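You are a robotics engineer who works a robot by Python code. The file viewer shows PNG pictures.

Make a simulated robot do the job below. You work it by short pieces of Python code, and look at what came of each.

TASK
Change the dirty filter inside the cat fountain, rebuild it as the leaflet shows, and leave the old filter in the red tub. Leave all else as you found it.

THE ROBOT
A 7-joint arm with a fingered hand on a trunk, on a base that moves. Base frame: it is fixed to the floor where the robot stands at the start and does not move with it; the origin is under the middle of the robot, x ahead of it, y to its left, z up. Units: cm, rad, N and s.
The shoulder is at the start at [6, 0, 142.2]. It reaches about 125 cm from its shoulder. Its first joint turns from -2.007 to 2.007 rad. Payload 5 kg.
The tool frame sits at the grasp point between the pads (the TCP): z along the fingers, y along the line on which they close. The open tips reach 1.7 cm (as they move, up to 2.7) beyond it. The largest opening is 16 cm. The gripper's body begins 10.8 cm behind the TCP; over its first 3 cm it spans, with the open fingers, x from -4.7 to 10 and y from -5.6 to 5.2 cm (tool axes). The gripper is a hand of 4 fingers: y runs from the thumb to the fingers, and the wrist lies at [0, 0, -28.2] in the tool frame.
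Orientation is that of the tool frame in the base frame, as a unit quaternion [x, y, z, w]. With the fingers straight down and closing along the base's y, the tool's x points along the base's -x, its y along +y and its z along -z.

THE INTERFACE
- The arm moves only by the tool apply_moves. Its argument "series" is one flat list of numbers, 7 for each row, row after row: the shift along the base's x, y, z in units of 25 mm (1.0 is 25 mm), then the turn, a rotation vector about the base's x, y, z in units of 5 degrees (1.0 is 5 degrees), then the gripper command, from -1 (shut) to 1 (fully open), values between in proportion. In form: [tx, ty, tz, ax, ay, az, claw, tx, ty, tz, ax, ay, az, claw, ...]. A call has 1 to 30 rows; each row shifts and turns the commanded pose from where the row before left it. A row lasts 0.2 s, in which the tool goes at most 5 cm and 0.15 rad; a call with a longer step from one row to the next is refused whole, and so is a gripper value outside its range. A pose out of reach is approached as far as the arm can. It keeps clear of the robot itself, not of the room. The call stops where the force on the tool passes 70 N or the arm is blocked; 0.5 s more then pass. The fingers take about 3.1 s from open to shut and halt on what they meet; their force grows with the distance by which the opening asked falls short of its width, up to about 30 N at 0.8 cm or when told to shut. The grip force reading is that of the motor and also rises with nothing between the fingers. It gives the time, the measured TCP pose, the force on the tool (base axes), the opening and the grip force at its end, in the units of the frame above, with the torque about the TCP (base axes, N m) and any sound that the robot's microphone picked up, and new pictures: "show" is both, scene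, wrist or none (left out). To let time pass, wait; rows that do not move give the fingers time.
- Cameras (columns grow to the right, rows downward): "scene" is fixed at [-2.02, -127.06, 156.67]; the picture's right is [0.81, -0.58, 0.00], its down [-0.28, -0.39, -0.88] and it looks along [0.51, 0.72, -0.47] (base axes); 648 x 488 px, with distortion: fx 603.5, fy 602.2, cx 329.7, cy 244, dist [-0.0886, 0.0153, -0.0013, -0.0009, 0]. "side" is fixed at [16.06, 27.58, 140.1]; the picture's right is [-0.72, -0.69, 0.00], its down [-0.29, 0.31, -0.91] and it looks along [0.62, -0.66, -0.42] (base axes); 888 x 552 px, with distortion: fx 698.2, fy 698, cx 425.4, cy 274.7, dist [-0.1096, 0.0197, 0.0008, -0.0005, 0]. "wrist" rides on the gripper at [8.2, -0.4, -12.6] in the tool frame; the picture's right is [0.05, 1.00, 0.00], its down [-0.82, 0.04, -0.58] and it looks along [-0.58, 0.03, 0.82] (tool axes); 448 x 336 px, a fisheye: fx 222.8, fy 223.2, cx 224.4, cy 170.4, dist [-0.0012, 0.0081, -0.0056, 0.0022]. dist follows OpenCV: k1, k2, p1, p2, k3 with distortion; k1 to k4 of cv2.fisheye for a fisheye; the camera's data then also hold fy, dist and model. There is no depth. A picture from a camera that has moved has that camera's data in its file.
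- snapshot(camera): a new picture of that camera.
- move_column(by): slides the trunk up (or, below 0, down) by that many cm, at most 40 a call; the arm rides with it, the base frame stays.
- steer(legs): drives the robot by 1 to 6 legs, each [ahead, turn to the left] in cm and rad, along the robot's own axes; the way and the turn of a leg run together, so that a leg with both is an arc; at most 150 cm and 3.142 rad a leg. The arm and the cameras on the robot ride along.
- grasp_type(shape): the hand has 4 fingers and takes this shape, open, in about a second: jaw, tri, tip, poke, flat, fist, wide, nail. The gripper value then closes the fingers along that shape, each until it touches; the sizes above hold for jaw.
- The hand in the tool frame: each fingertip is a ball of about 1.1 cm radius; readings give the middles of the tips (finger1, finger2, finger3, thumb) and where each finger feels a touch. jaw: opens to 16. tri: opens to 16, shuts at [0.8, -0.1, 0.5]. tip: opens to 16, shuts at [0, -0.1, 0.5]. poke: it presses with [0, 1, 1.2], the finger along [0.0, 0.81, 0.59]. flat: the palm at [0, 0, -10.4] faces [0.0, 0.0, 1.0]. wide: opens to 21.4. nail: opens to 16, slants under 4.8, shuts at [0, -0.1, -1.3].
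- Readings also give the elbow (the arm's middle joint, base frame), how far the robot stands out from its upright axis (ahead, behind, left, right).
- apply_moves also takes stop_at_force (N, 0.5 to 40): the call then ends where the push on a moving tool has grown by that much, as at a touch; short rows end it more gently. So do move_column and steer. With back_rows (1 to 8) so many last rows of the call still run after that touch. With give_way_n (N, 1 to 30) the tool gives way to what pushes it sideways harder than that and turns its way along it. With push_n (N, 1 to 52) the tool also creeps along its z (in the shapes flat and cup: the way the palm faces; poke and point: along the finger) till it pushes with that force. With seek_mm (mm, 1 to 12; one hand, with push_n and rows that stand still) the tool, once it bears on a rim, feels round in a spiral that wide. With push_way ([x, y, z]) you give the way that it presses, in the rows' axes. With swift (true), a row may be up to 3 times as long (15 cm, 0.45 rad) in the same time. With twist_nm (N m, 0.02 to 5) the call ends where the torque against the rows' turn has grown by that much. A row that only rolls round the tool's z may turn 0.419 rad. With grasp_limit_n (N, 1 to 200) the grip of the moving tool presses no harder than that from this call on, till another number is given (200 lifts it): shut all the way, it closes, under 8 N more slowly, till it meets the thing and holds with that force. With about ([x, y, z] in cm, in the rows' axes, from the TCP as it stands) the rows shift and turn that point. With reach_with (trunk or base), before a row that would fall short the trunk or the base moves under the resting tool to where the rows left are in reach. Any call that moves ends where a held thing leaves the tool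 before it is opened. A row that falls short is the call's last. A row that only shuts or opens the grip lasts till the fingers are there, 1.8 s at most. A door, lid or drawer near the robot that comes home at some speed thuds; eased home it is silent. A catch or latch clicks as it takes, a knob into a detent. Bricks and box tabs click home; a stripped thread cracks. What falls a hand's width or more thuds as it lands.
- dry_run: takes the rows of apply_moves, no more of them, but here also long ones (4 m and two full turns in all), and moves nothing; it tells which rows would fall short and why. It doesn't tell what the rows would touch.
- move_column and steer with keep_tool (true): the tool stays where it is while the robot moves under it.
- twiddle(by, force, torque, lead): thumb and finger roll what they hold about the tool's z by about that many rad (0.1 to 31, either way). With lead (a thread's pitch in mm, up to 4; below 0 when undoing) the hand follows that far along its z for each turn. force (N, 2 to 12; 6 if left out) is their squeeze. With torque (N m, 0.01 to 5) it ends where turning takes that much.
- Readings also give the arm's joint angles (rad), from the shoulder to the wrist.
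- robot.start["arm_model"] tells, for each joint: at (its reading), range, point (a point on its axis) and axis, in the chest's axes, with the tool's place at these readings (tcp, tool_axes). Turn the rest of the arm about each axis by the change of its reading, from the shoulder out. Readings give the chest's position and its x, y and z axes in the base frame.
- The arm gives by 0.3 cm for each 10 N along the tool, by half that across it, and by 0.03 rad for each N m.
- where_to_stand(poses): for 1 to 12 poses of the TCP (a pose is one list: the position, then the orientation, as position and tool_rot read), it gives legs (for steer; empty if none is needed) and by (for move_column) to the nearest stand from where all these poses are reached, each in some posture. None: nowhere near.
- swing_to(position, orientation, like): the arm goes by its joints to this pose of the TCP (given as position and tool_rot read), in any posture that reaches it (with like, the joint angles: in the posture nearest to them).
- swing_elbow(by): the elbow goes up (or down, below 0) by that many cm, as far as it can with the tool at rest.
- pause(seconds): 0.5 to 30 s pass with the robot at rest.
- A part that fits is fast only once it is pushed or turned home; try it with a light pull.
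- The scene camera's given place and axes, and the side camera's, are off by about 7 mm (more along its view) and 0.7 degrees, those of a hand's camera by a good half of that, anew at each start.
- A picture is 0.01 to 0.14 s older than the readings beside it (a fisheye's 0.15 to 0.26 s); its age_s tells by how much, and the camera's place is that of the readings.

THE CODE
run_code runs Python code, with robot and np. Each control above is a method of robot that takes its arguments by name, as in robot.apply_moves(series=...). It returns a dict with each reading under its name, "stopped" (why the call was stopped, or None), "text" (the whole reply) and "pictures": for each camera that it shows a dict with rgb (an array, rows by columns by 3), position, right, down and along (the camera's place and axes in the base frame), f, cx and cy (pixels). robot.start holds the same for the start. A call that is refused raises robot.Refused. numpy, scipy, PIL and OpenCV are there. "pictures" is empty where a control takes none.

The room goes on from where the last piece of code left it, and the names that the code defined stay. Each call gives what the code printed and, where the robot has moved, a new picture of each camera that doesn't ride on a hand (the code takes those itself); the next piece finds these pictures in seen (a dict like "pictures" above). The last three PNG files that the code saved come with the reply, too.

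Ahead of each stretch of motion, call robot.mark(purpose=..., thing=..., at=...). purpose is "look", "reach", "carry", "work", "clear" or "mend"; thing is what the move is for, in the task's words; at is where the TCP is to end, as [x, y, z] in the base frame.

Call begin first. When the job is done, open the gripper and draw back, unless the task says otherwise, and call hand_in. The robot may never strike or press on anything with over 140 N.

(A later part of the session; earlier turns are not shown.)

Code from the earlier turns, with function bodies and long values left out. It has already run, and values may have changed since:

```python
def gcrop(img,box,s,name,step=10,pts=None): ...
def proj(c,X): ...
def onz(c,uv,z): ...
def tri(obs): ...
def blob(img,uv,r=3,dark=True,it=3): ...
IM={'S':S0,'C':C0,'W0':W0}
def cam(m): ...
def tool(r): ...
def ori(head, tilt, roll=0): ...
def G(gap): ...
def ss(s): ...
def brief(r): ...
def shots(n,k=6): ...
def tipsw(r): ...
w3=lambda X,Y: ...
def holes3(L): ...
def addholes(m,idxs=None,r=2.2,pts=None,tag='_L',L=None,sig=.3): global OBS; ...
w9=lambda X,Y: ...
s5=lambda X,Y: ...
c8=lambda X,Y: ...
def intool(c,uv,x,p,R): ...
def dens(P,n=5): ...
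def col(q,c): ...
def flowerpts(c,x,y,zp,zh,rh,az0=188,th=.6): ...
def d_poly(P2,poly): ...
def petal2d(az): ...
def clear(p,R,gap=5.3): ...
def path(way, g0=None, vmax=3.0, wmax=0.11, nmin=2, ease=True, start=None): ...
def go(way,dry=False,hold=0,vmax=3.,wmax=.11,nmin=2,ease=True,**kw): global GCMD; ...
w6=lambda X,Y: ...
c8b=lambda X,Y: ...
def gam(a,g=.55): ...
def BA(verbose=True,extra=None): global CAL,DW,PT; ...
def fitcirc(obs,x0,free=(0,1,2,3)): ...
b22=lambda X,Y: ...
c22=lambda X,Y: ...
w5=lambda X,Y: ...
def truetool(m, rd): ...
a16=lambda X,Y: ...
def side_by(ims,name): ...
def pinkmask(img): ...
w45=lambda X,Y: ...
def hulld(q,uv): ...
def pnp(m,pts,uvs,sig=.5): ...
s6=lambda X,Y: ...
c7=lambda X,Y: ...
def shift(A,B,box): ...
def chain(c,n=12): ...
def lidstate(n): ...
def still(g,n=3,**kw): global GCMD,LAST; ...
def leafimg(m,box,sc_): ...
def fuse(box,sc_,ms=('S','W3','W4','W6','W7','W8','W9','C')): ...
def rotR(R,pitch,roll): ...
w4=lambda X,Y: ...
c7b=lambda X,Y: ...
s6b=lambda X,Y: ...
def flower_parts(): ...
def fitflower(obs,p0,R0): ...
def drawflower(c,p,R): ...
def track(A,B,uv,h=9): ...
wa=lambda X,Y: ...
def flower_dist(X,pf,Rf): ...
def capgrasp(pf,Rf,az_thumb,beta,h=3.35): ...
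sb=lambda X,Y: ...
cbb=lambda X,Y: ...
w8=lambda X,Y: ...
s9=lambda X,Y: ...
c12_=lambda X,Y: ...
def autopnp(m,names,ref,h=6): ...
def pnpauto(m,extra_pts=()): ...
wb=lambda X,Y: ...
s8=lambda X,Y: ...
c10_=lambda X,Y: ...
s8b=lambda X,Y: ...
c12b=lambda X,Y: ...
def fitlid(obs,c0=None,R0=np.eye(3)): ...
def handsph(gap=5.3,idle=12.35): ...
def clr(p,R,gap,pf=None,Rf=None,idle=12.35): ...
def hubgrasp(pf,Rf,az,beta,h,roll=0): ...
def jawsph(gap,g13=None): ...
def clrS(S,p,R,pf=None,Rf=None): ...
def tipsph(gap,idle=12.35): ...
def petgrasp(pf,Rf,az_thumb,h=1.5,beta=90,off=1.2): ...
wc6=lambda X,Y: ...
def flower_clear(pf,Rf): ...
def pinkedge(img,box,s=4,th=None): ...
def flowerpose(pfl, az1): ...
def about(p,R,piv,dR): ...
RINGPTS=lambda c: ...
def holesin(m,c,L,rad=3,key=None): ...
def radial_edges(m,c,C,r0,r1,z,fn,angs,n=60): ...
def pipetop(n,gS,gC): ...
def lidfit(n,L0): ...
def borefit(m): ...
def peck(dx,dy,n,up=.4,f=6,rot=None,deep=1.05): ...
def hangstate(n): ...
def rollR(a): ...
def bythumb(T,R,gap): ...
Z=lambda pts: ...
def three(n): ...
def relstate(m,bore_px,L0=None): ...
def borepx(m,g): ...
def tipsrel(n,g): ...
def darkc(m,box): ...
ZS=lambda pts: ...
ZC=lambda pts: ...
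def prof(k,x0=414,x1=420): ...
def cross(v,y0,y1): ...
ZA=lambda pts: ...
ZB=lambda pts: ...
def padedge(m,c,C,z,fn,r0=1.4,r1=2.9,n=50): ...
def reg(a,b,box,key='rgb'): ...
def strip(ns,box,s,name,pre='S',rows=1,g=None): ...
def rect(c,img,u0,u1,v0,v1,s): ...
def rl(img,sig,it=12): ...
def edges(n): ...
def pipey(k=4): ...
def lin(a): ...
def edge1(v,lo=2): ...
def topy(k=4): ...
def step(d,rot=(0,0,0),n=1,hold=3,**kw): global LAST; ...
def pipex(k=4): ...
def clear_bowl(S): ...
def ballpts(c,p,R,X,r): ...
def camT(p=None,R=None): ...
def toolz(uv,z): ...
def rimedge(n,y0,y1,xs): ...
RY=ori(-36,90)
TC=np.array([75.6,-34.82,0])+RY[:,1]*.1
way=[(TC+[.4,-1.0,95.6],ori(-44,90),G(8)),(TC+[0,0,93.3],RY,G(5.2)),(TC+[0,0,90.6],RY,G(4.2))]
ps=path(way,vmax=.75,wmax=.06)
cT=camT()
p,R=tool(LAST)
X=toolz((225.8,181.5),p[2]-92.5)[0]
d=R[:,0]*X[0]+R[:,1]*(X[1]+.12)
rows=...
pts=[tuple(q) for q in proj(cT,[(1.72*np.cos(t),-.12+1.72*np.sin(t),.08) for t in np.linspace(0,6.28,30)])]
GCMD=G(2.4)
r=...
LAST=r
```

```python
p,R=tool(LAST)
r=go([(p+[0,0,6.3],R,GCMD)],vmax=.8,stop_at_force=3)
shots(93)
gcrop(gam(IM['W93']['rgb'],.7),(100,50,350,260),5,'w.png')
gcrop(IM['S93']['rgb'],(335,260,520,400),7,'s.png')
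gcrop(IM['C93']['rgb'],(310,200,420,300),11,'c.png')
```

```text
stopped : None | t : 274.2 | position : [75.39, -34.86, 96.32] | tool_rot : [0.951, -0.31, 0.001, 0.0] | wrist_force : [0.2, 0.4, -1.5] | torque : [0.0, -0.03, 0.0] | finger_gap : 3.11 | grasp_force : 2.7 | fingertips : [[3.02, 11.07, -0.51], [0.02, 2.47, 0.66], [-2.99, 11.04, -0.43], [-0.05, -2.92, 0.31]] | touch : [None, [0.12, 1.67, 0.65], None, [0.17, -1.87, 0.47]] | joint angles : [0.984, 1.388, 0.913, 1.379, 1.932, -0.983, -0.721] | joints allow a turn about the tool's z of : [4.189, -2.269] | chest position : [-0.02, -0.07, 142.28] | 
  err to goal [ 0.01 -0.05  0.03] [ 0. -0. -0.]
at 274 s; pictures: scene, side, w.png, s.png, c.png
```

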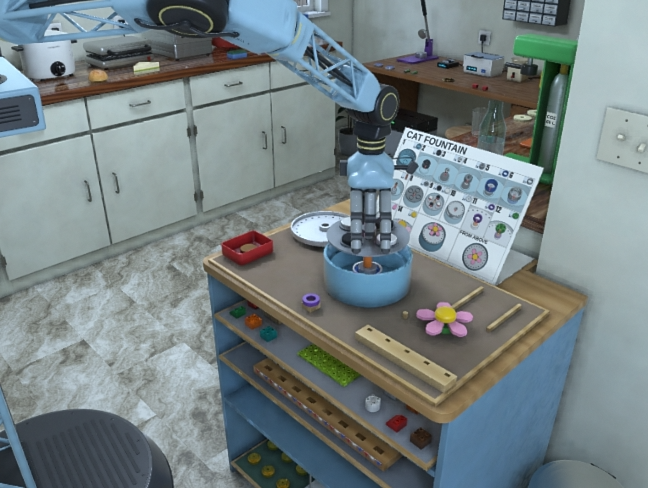

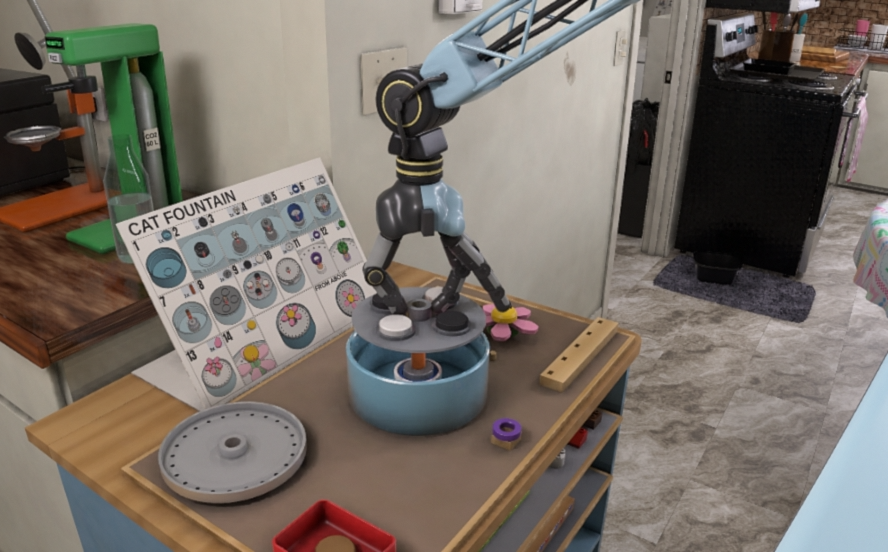

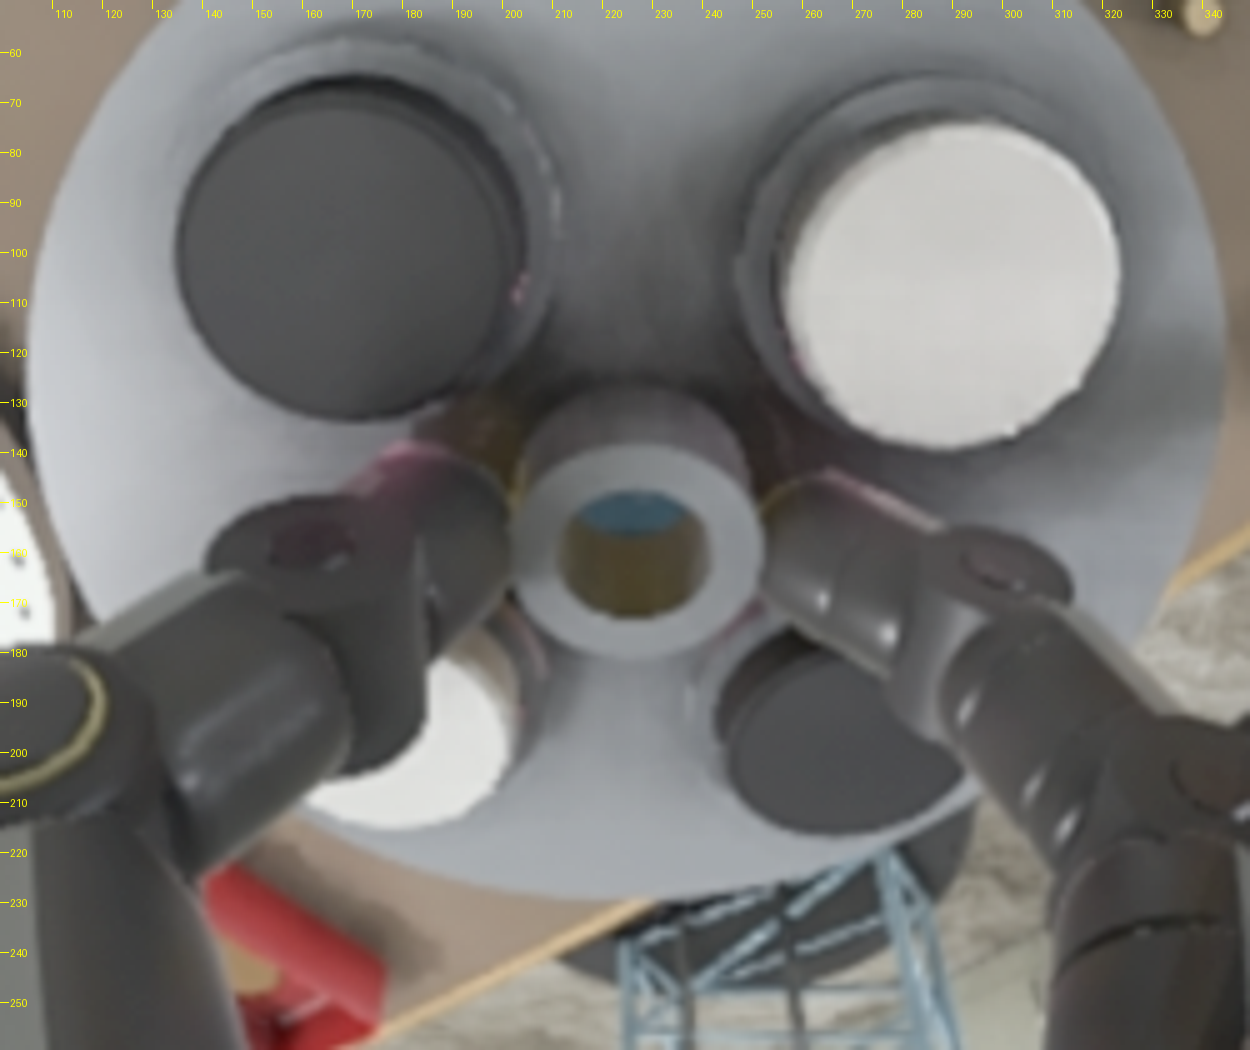

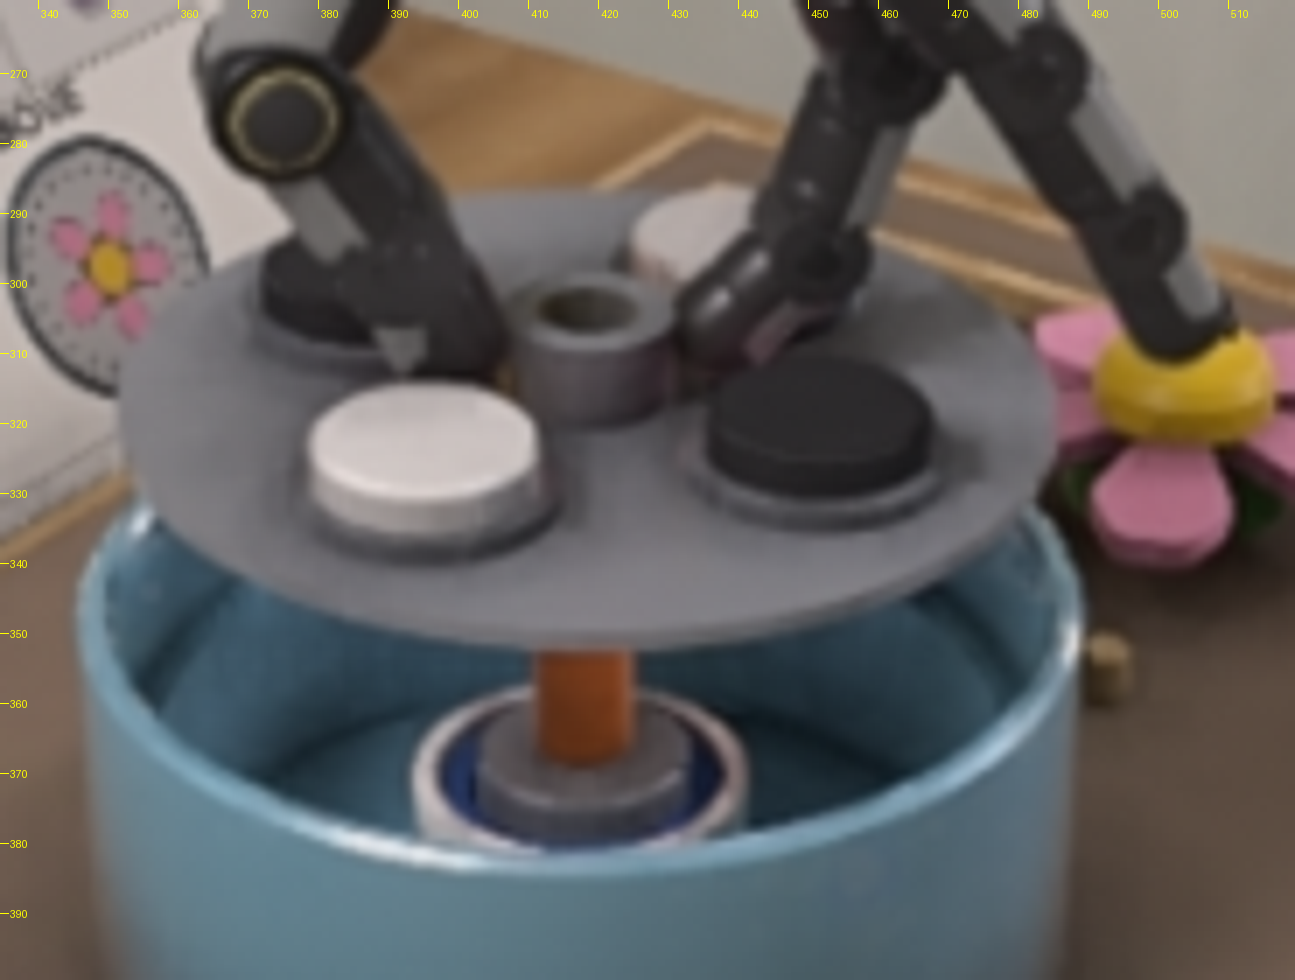

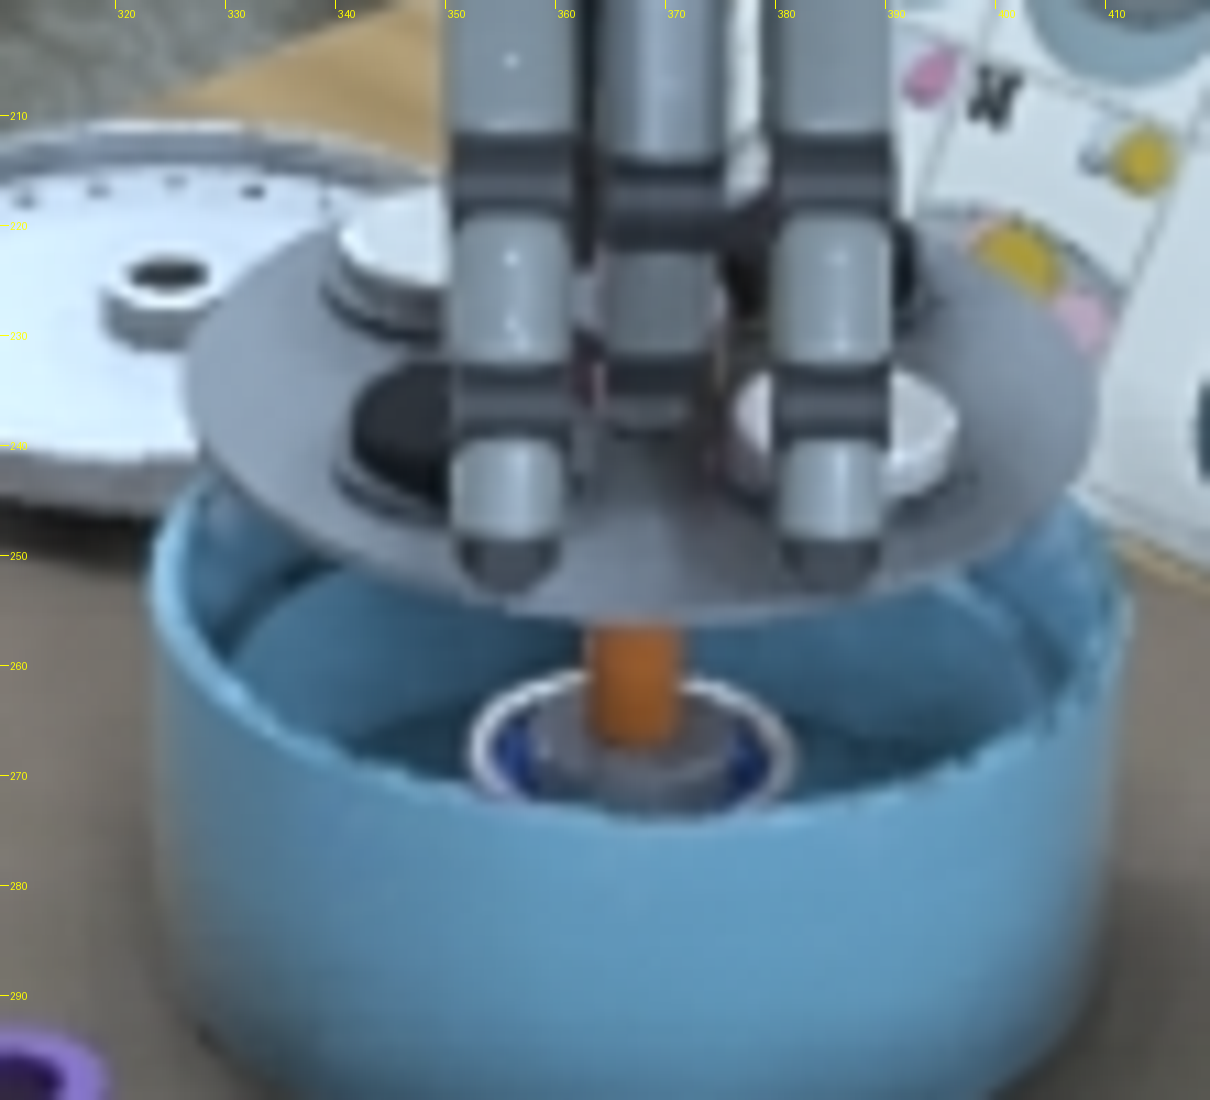

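```python
a=blob(IM['S93']['rgb'],np.array((233,441.)),5); b=blob(IM['C93']['rgb'],np.array((324.7,224.5)),3); LC,e=tri([(cam('S'),a),(cam('C'),b)]); print(LC,e)
p,R=tool(LAST)
t=np.array([82.9,-7.95,86.7])+R[:,1]*.08
robot.mark(purpose='mend',thing='filter tray (park it on the lid)',at=[t[0],t[1],86.0])
way=[(np.array([77.5,-27.5,96.8]),R,GCMD),(np.array([81.0,-14.5,94.6]),R,GCMD),(np.array([82.7,-8.6,90.0]),R,GCMD),(t,R,GCMD)]
ps=go(way,dry=True,vmax=2.)
r=go(way,vmax=2.,hold=1,grasp_limit_n=3.5)
shots(94)
gcrop(IM['S94']['rgb'],(140,350,330,510),6.5,'s.png')
gcrop(IM['S94']['rgb'],(370,300,470,390),12,'w.png')
gcrop(IM['C94']['rgb'],(280,190,420,290),9,'c.png')
```

```text
[83.062 -7.513 83.254] [array([0.016, 0.031]), array([ 0.009, -0.014])]
21 every row is in reach
stopped : None | t : 278.9 | position : [82.88, -7.99, 86.86] | tool_rot : [0.951, -0.31, 0.001, 0.0] | wrist_force : [0.6, 0.7, -0.6] | torque : [-0.03, 0.02, 0.01] | finger_gap : 3.22 | grasp_force : 3.3 | fingertips : [[2.99, 10.86, -0.31], [0.02, 2.47, 0.66], [-2.93, 10.78, -0.21], [-0.05, -2.92, 0.31]] | touch : [None, [0.06, 1.6, 0.57], None, [0.19, -1.84, 0.4]] | joint angles : [0.59, 1.522, 0.867, 1.286, 1.862, -0.92, -0.36] | joints allow a turn about the tool's z of : [3.84, -2.618] | chest position : [-0.03, -0.06, 142.28] | 
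  err to goal [0.027 0.025 0.16 ] [ 0. -0. -0.]
at 279 s; pictures: scene, side, s.png, w.png, c.png
```

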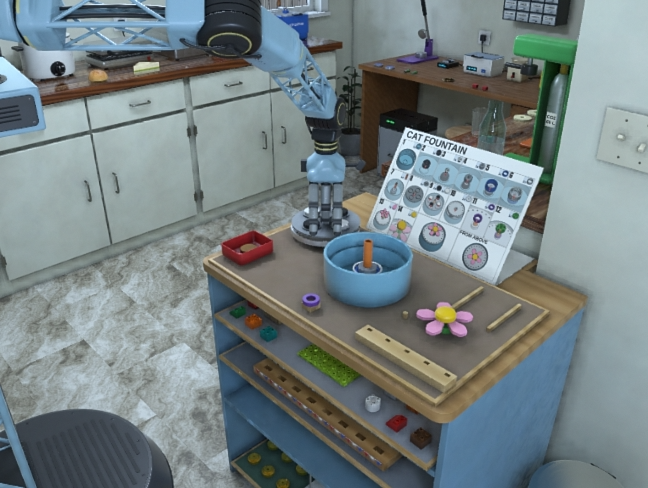

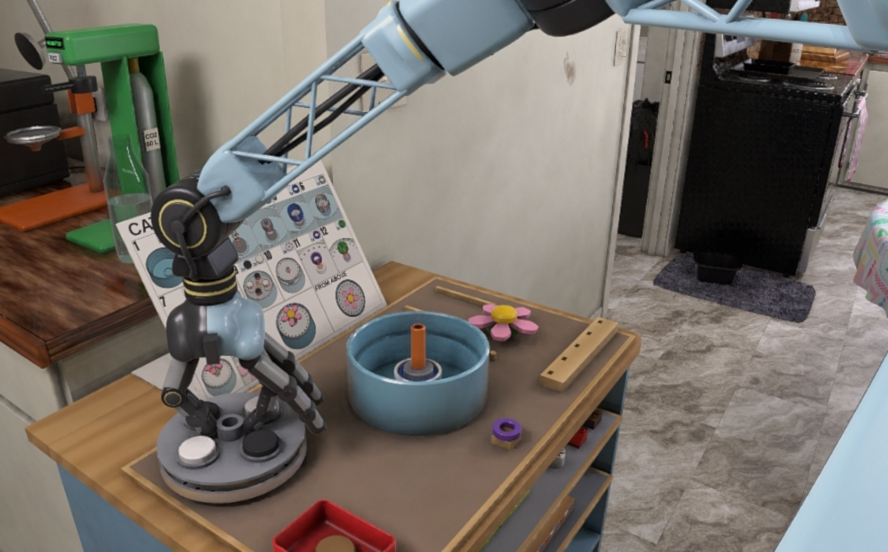

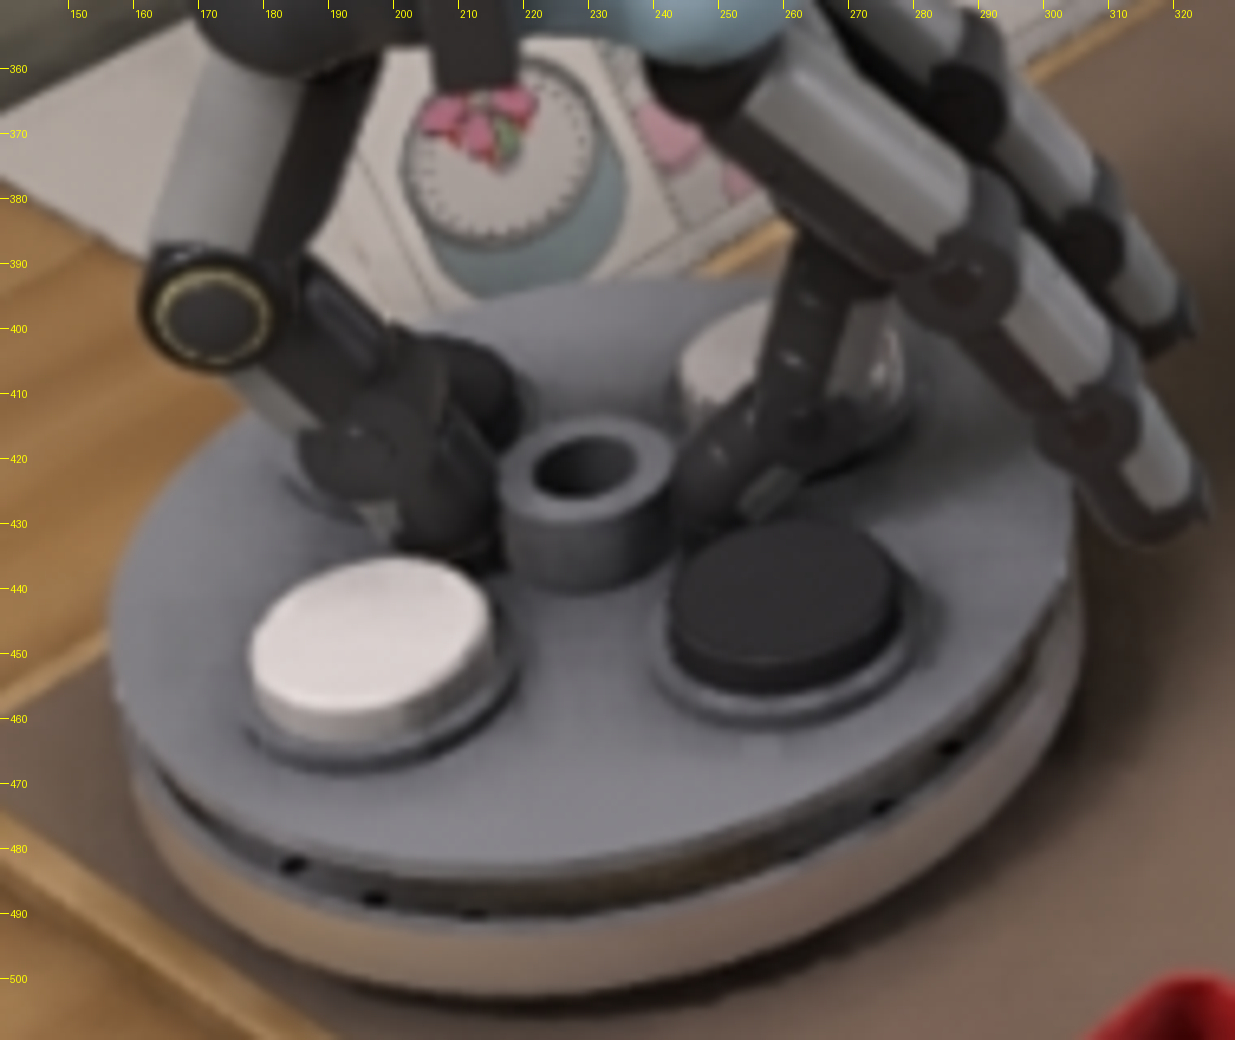

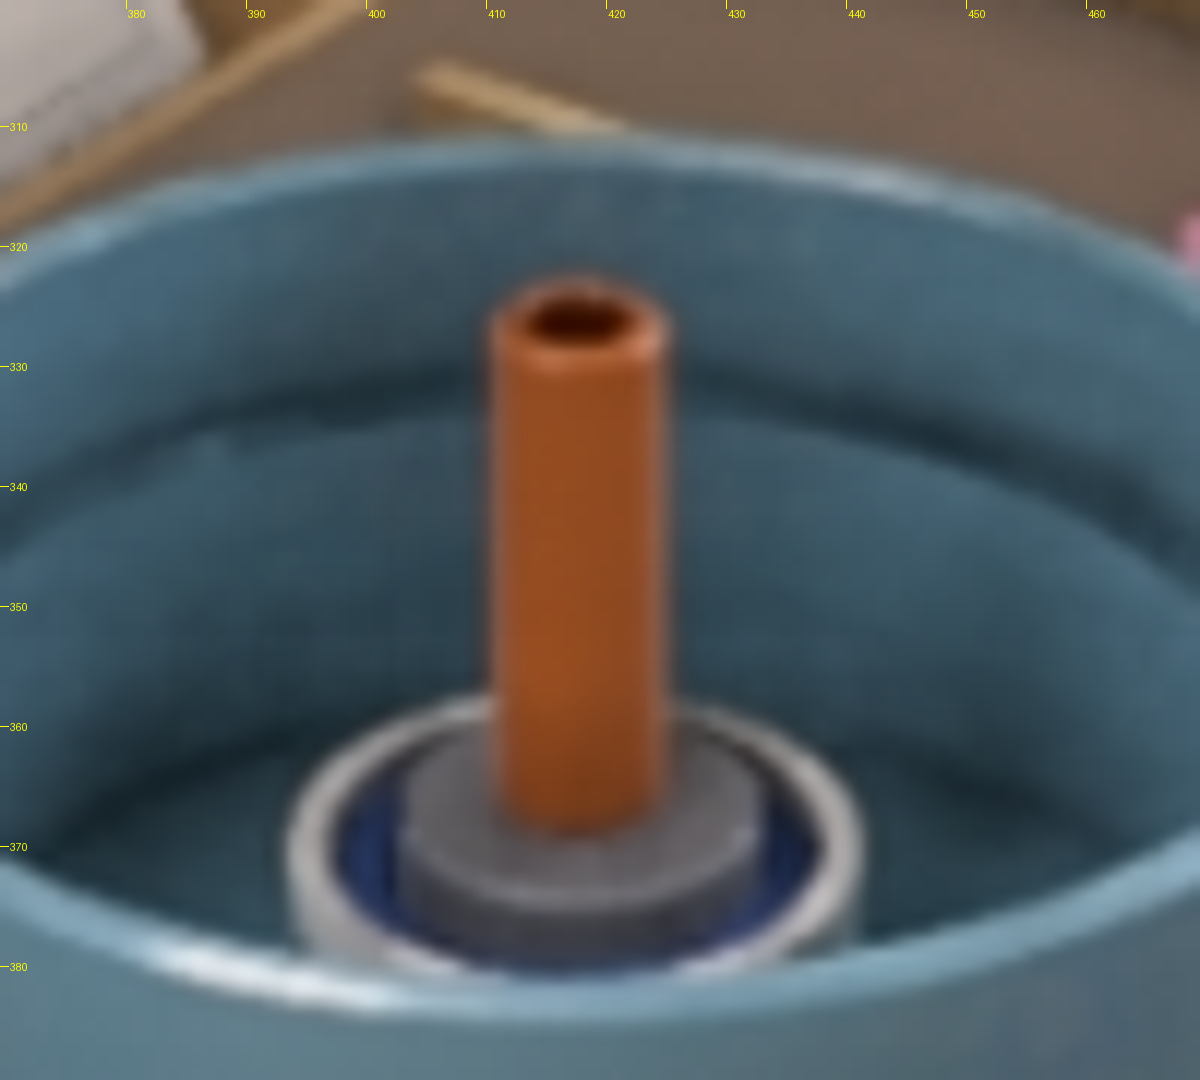

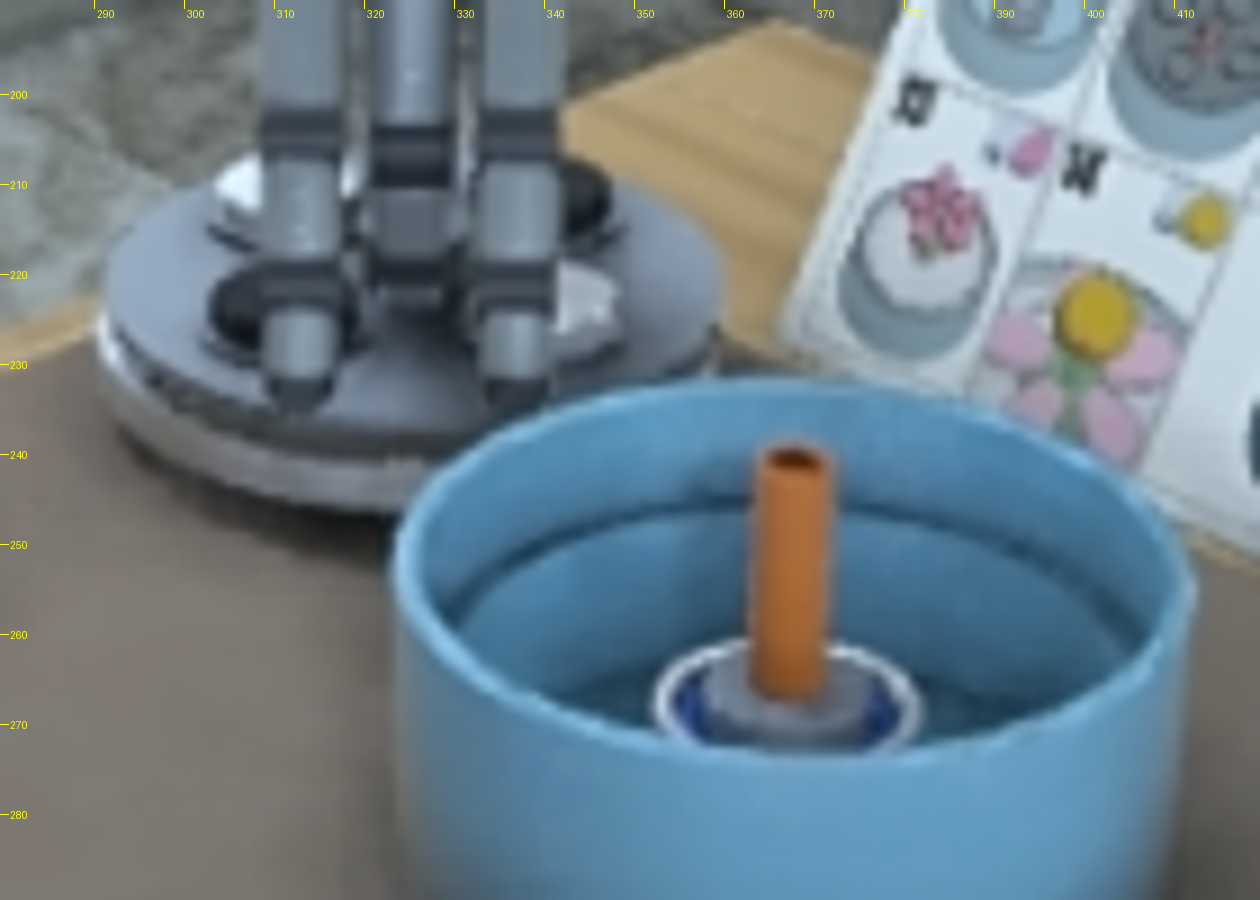

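```python
r=robot.apply_moves(series=[0,0,-.3/2.5,0,0,0,GCMD]*2+[0,0,-.13/2.5,0,0,0,GCMD]*9,stop_at_force=2.2); LAST=r; brief(r)
shots(95)
if r['stopped']:
    r=still(G(4.3),1)
    PPARK,RPARK=tool(LAST)
shots(96)
strip([95,96],(145,370,325,510),3.7,'s.png')
```

```text
stopped : stopped in row 6: the force on the tool changed by as much as was asked; the commanded pose now lies on the row's line, as far along as the tool got | t : 280.7 | position : [82.82, -7.93, 85.86] | tool_rot : [0.951, -0.31, 0.001, 0.0] | wrist_force : [-0.6, 0.4, -2.0] | torque : [-0.01, 0.02, -0.03] | finger_gap : 3.26 | grasp_force : 4.0 | fingertips : [[2.99, 10.86, -0.31], [0.02, 2.47, 0.66], [-2.93, 10.78, -0.21], [-0.05, -2.92, 0.31]] | touch : [None, [0.09, 1.58, 0.64], None, [0.05, -1.74, 0.45]] | joint angles : [0.586, 1.536, 0.864, 1.274, 1.859, -0.913, -0.363] | joints allow a turn about the tool's z of : [3.84, -2.618] | chest position : [-0.01, -0.04, 142.28] | stopped in row 6 : the force on the tool changed by as much as was asked; the commanded pose now lies on the row's line, as far along as the tool got | 
stopped : None | t : 281.8 | position : [82.83, -7.94, 85.85] | tool_rot : [0.951, -0.31, 0.001, 0.0] | wrist_force : [-2.1, 0.2, 0.8] | mean force : [-0.1, 0.11, 0.1] | torque : [0.02, 0.05, -0.01] | finger_gap : 4.19 | grasp_force : 0.0 | fingertips : [[2.99, 10.86, -0.31], [0.06, 2.98, 0.61], [-2.93, 10.78, -0.21], [-0.02, -3.53, 0.37]] | joint angles : [0.586, 1.536, 0.862, 1.274, 1.859, -0.913, -0.363] | joints allow a turn about the tool's z of : [3.84, -2.618] | chest position : [-0.02, -0.05, 142.28] |
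at 282 s; pictures: scene, side, s.png
```

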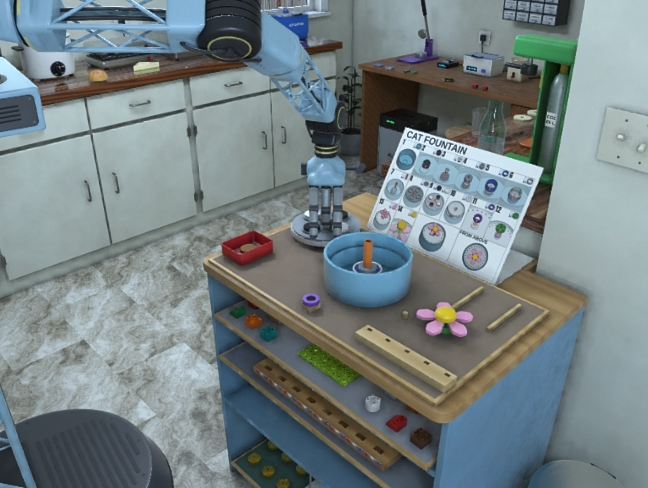

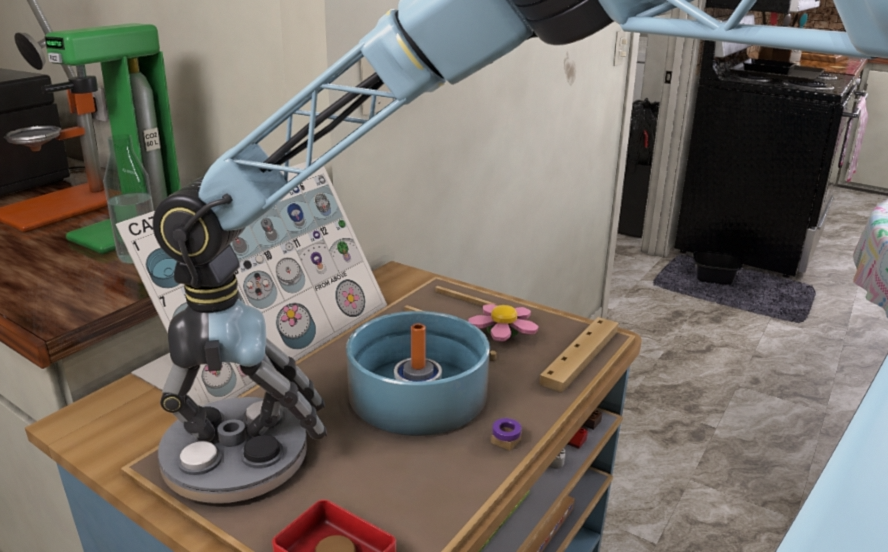

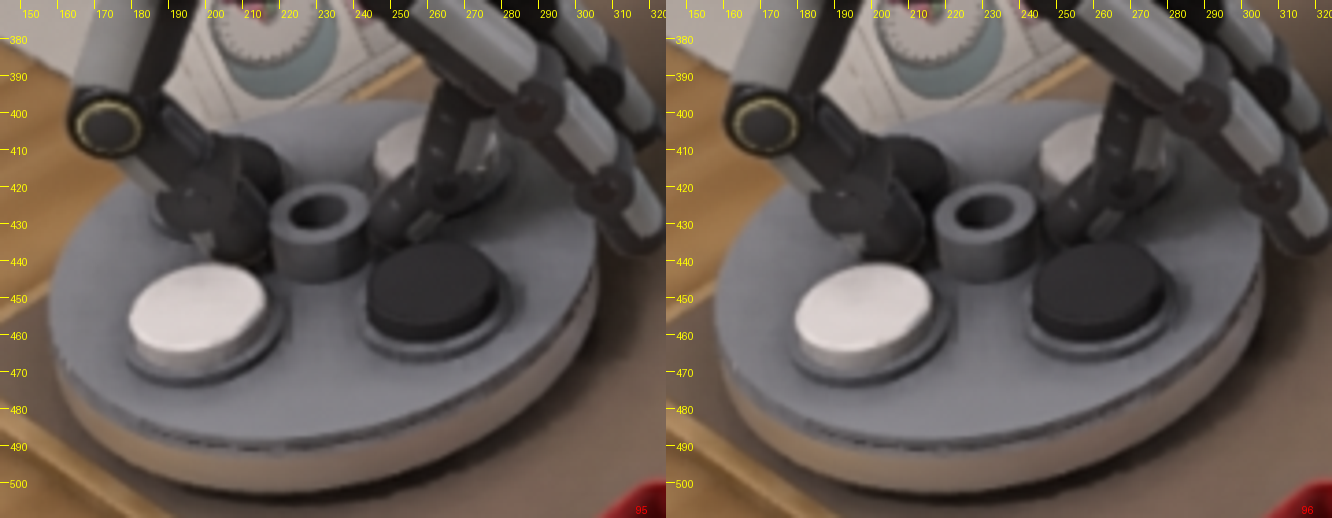

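```python
p,R=tool(LAST)
robot.mark(purpose='mend',thing='pump cover (press it home)',at=[75.6,-34.9,88.0])
way=[(p+[0,0,2.8],R,G(4.4)),(np.array([81.5,-13.5,94.0]),R,G(4.2)),(np.array([77.0,-29.5,97.0]),R,G(3.4)),(np.array([75.6,-34.9,95.2]),R,G(3.0))]
r=go(way,vmax=2.8,hold=1)
shots(97)
gcrop(gam(IM['W97']['rgb'],.7),(160,55,290,175),10,'w.png')
gcrop(IM['S97']['rgb'],(370,300,470,390),12,'s.png')
```

```text
stopped : None | t : 285.5 | position : [75.7, -34.93, 95.17] | tool_rot : [0.951, -0.31, 0.001, 0.0] | wrist_force : [-0.6, 0.0, 0.8] | torque : [0.0, -0.02, -0.02] | finger_gap : 2.92 | grasp_force : 0.0 | fingertips : [[3.01, 12.25, -1.32], [-0.07, 2.43, 0.57], [-3.03, 12.42, -1.4], [0.05, -2.69, 0.38]] | joint angles : [0.974, 1.405, 0.906, 1.354, 1.932, -0.977, -0.73] | joints allow a turn about the tool's z of : [4.189, -2.269] | chest position : [-0.02, -0.07, 142.28] | 
  err to goal [ 0.1  -0.03 -0.03] [ 0. -0. -0.]
at 285 s; pictures: scene, side, w.png, s.png
```

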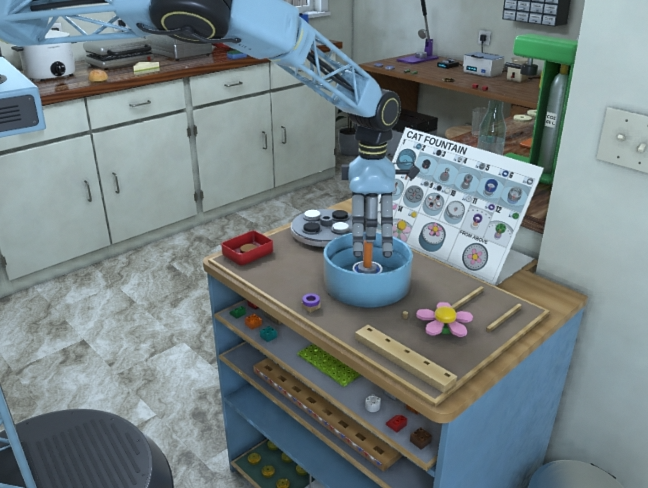

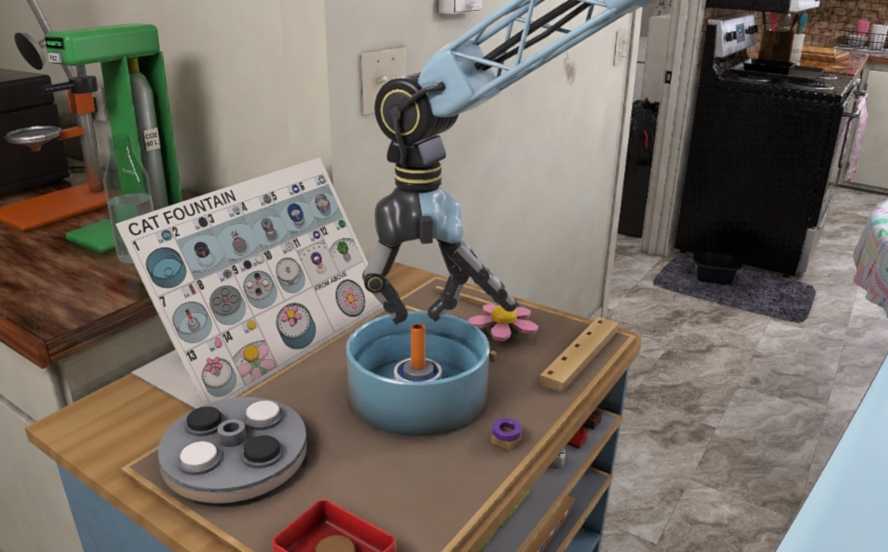

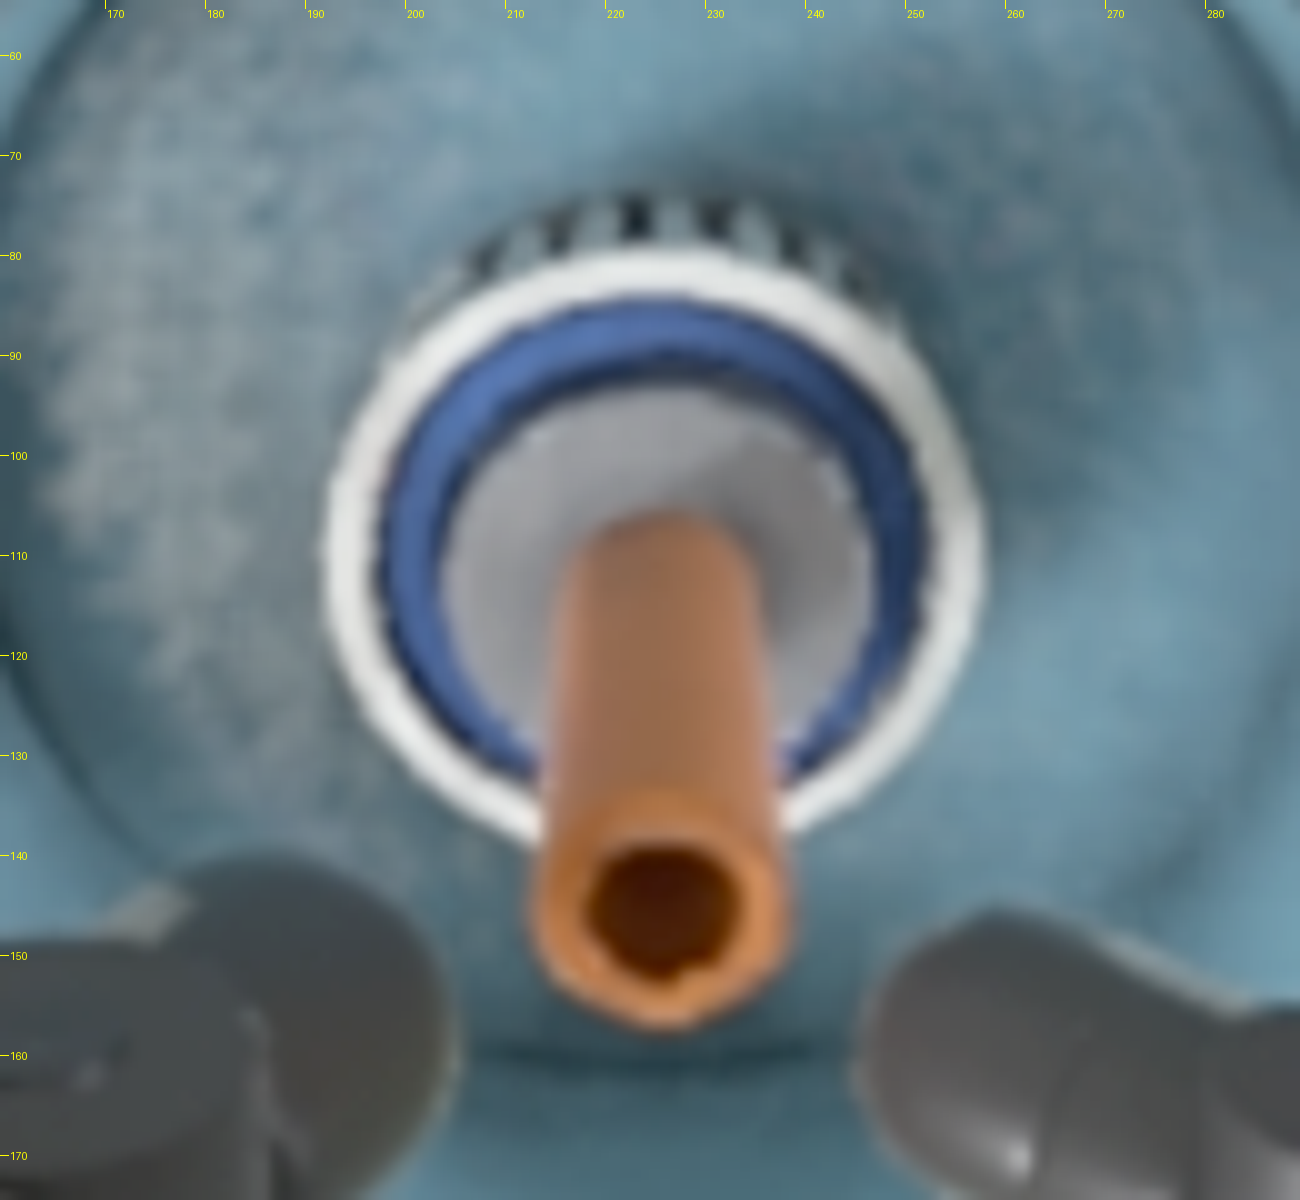

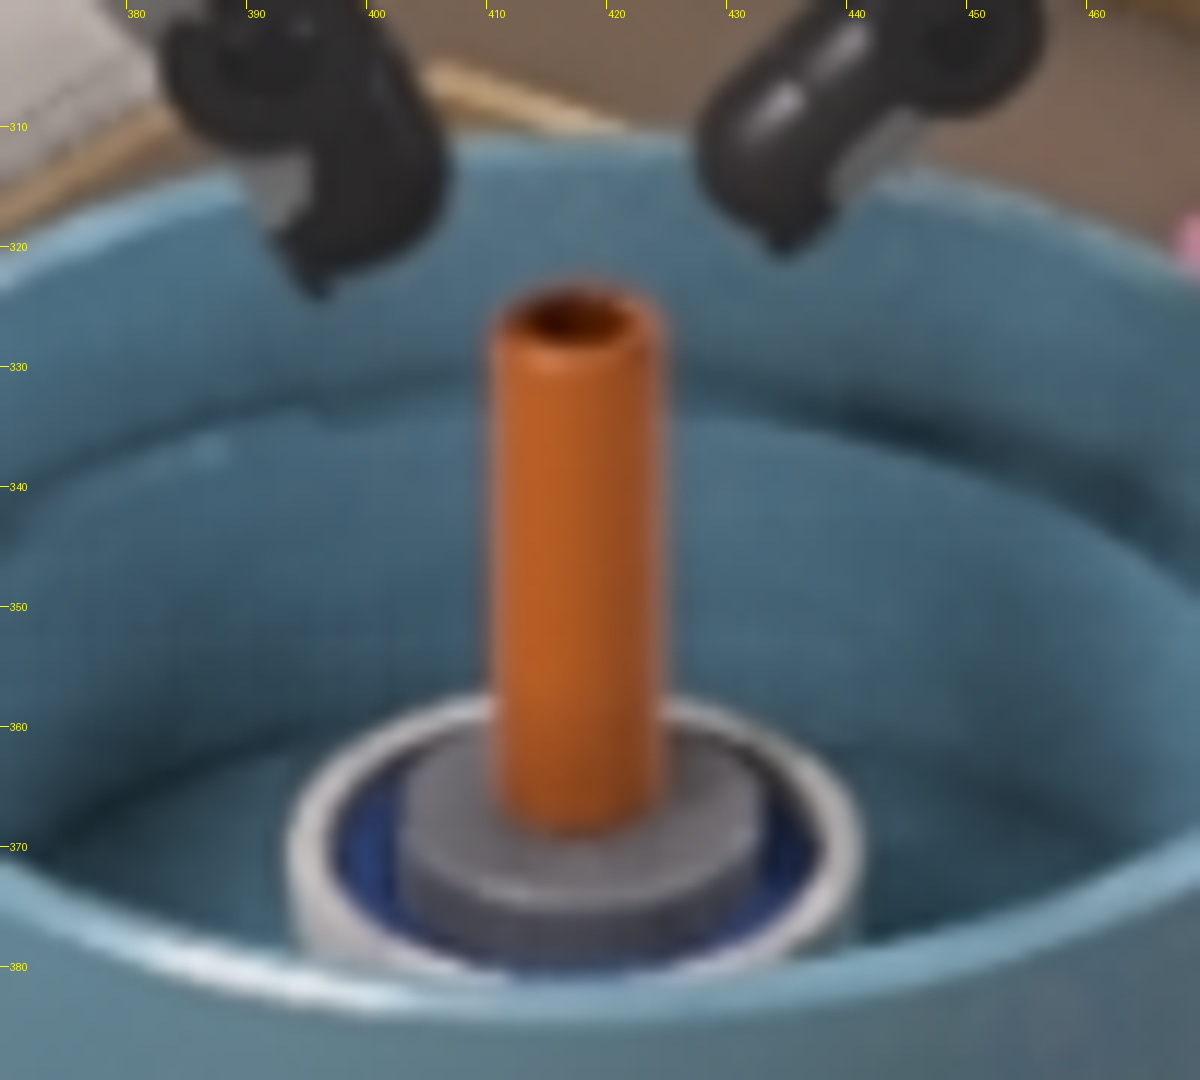

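```python
p,R=tool(LAST)
X=toolz((225.6,145.3),p[2]-92.5)[0]; X2=toolz((225,113.3),p[2]-85.9)[0]; print(X.round(2),X2.round(2))
print(onz(cam('S'),np.array((417.7,367.5)),85.9), onz(cam('S'),np.array((417.6,326.1)),92.5))
t=p+R[:,0]*(X[0]+X2[0])/2+R[:,1]*((X[1]+X2[1])/2+.12); print(t)
way=[(np.array([t[0],t[1],93.6]),R,G(2.6)),(np.array([t[0],t[1],90.5]),R,G(2.3)),(np.array([t[0],t[1],88.5]),R,G(2.0))]
r=go(way,vmax=.9,stop_at_force=3)
shots(98)
gcrop(gam(IM['W98']['rgb'],.7),(160,100,290,220),9,'w.png')
gcrop(IM['S98']['rgb'],(370,300,530,390),8,'s.png')
```

```text
[-0.28 -0.07  2.67] [-0.19 -0.1   9.27]
[ 75.439 -34.528  85.9  ] [ 75.726 -34.825  92.5  ]
[ 75.494 -34.819  95.17 ]
stopped : None | t : 288.6 | position : [75.48, -34.87, 88.43] | tool_rot : [0.951, -0.31, 0.001, 0.0] | wrist_force : [-0.3, 0.5, -1.0] | torque : [0.0, -0.03, -0.01] | finger_gap : 2.1 | grasp_force : 0.1 | fingertips : [[2.98, 12.52, -1.52], [-0.01, 2.17, 0.61], [-3.03, 12.52, -1.52], [-0.02, -2.25, 0.38]] | joint angles : [0.948, 1.494, 0.864, 1.295, 1.892, -0.925, -0.73] | joints allow a turn about the tool's z of : [4.189, -2.269] | chest position : [-0.02, -0.07, 142.28] | 
  err to goal [-0.014 -0.051 -0.07 ] [ 0. -0. -0.]
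at 289 s; pictures: scene, side, w.png, s.png
```

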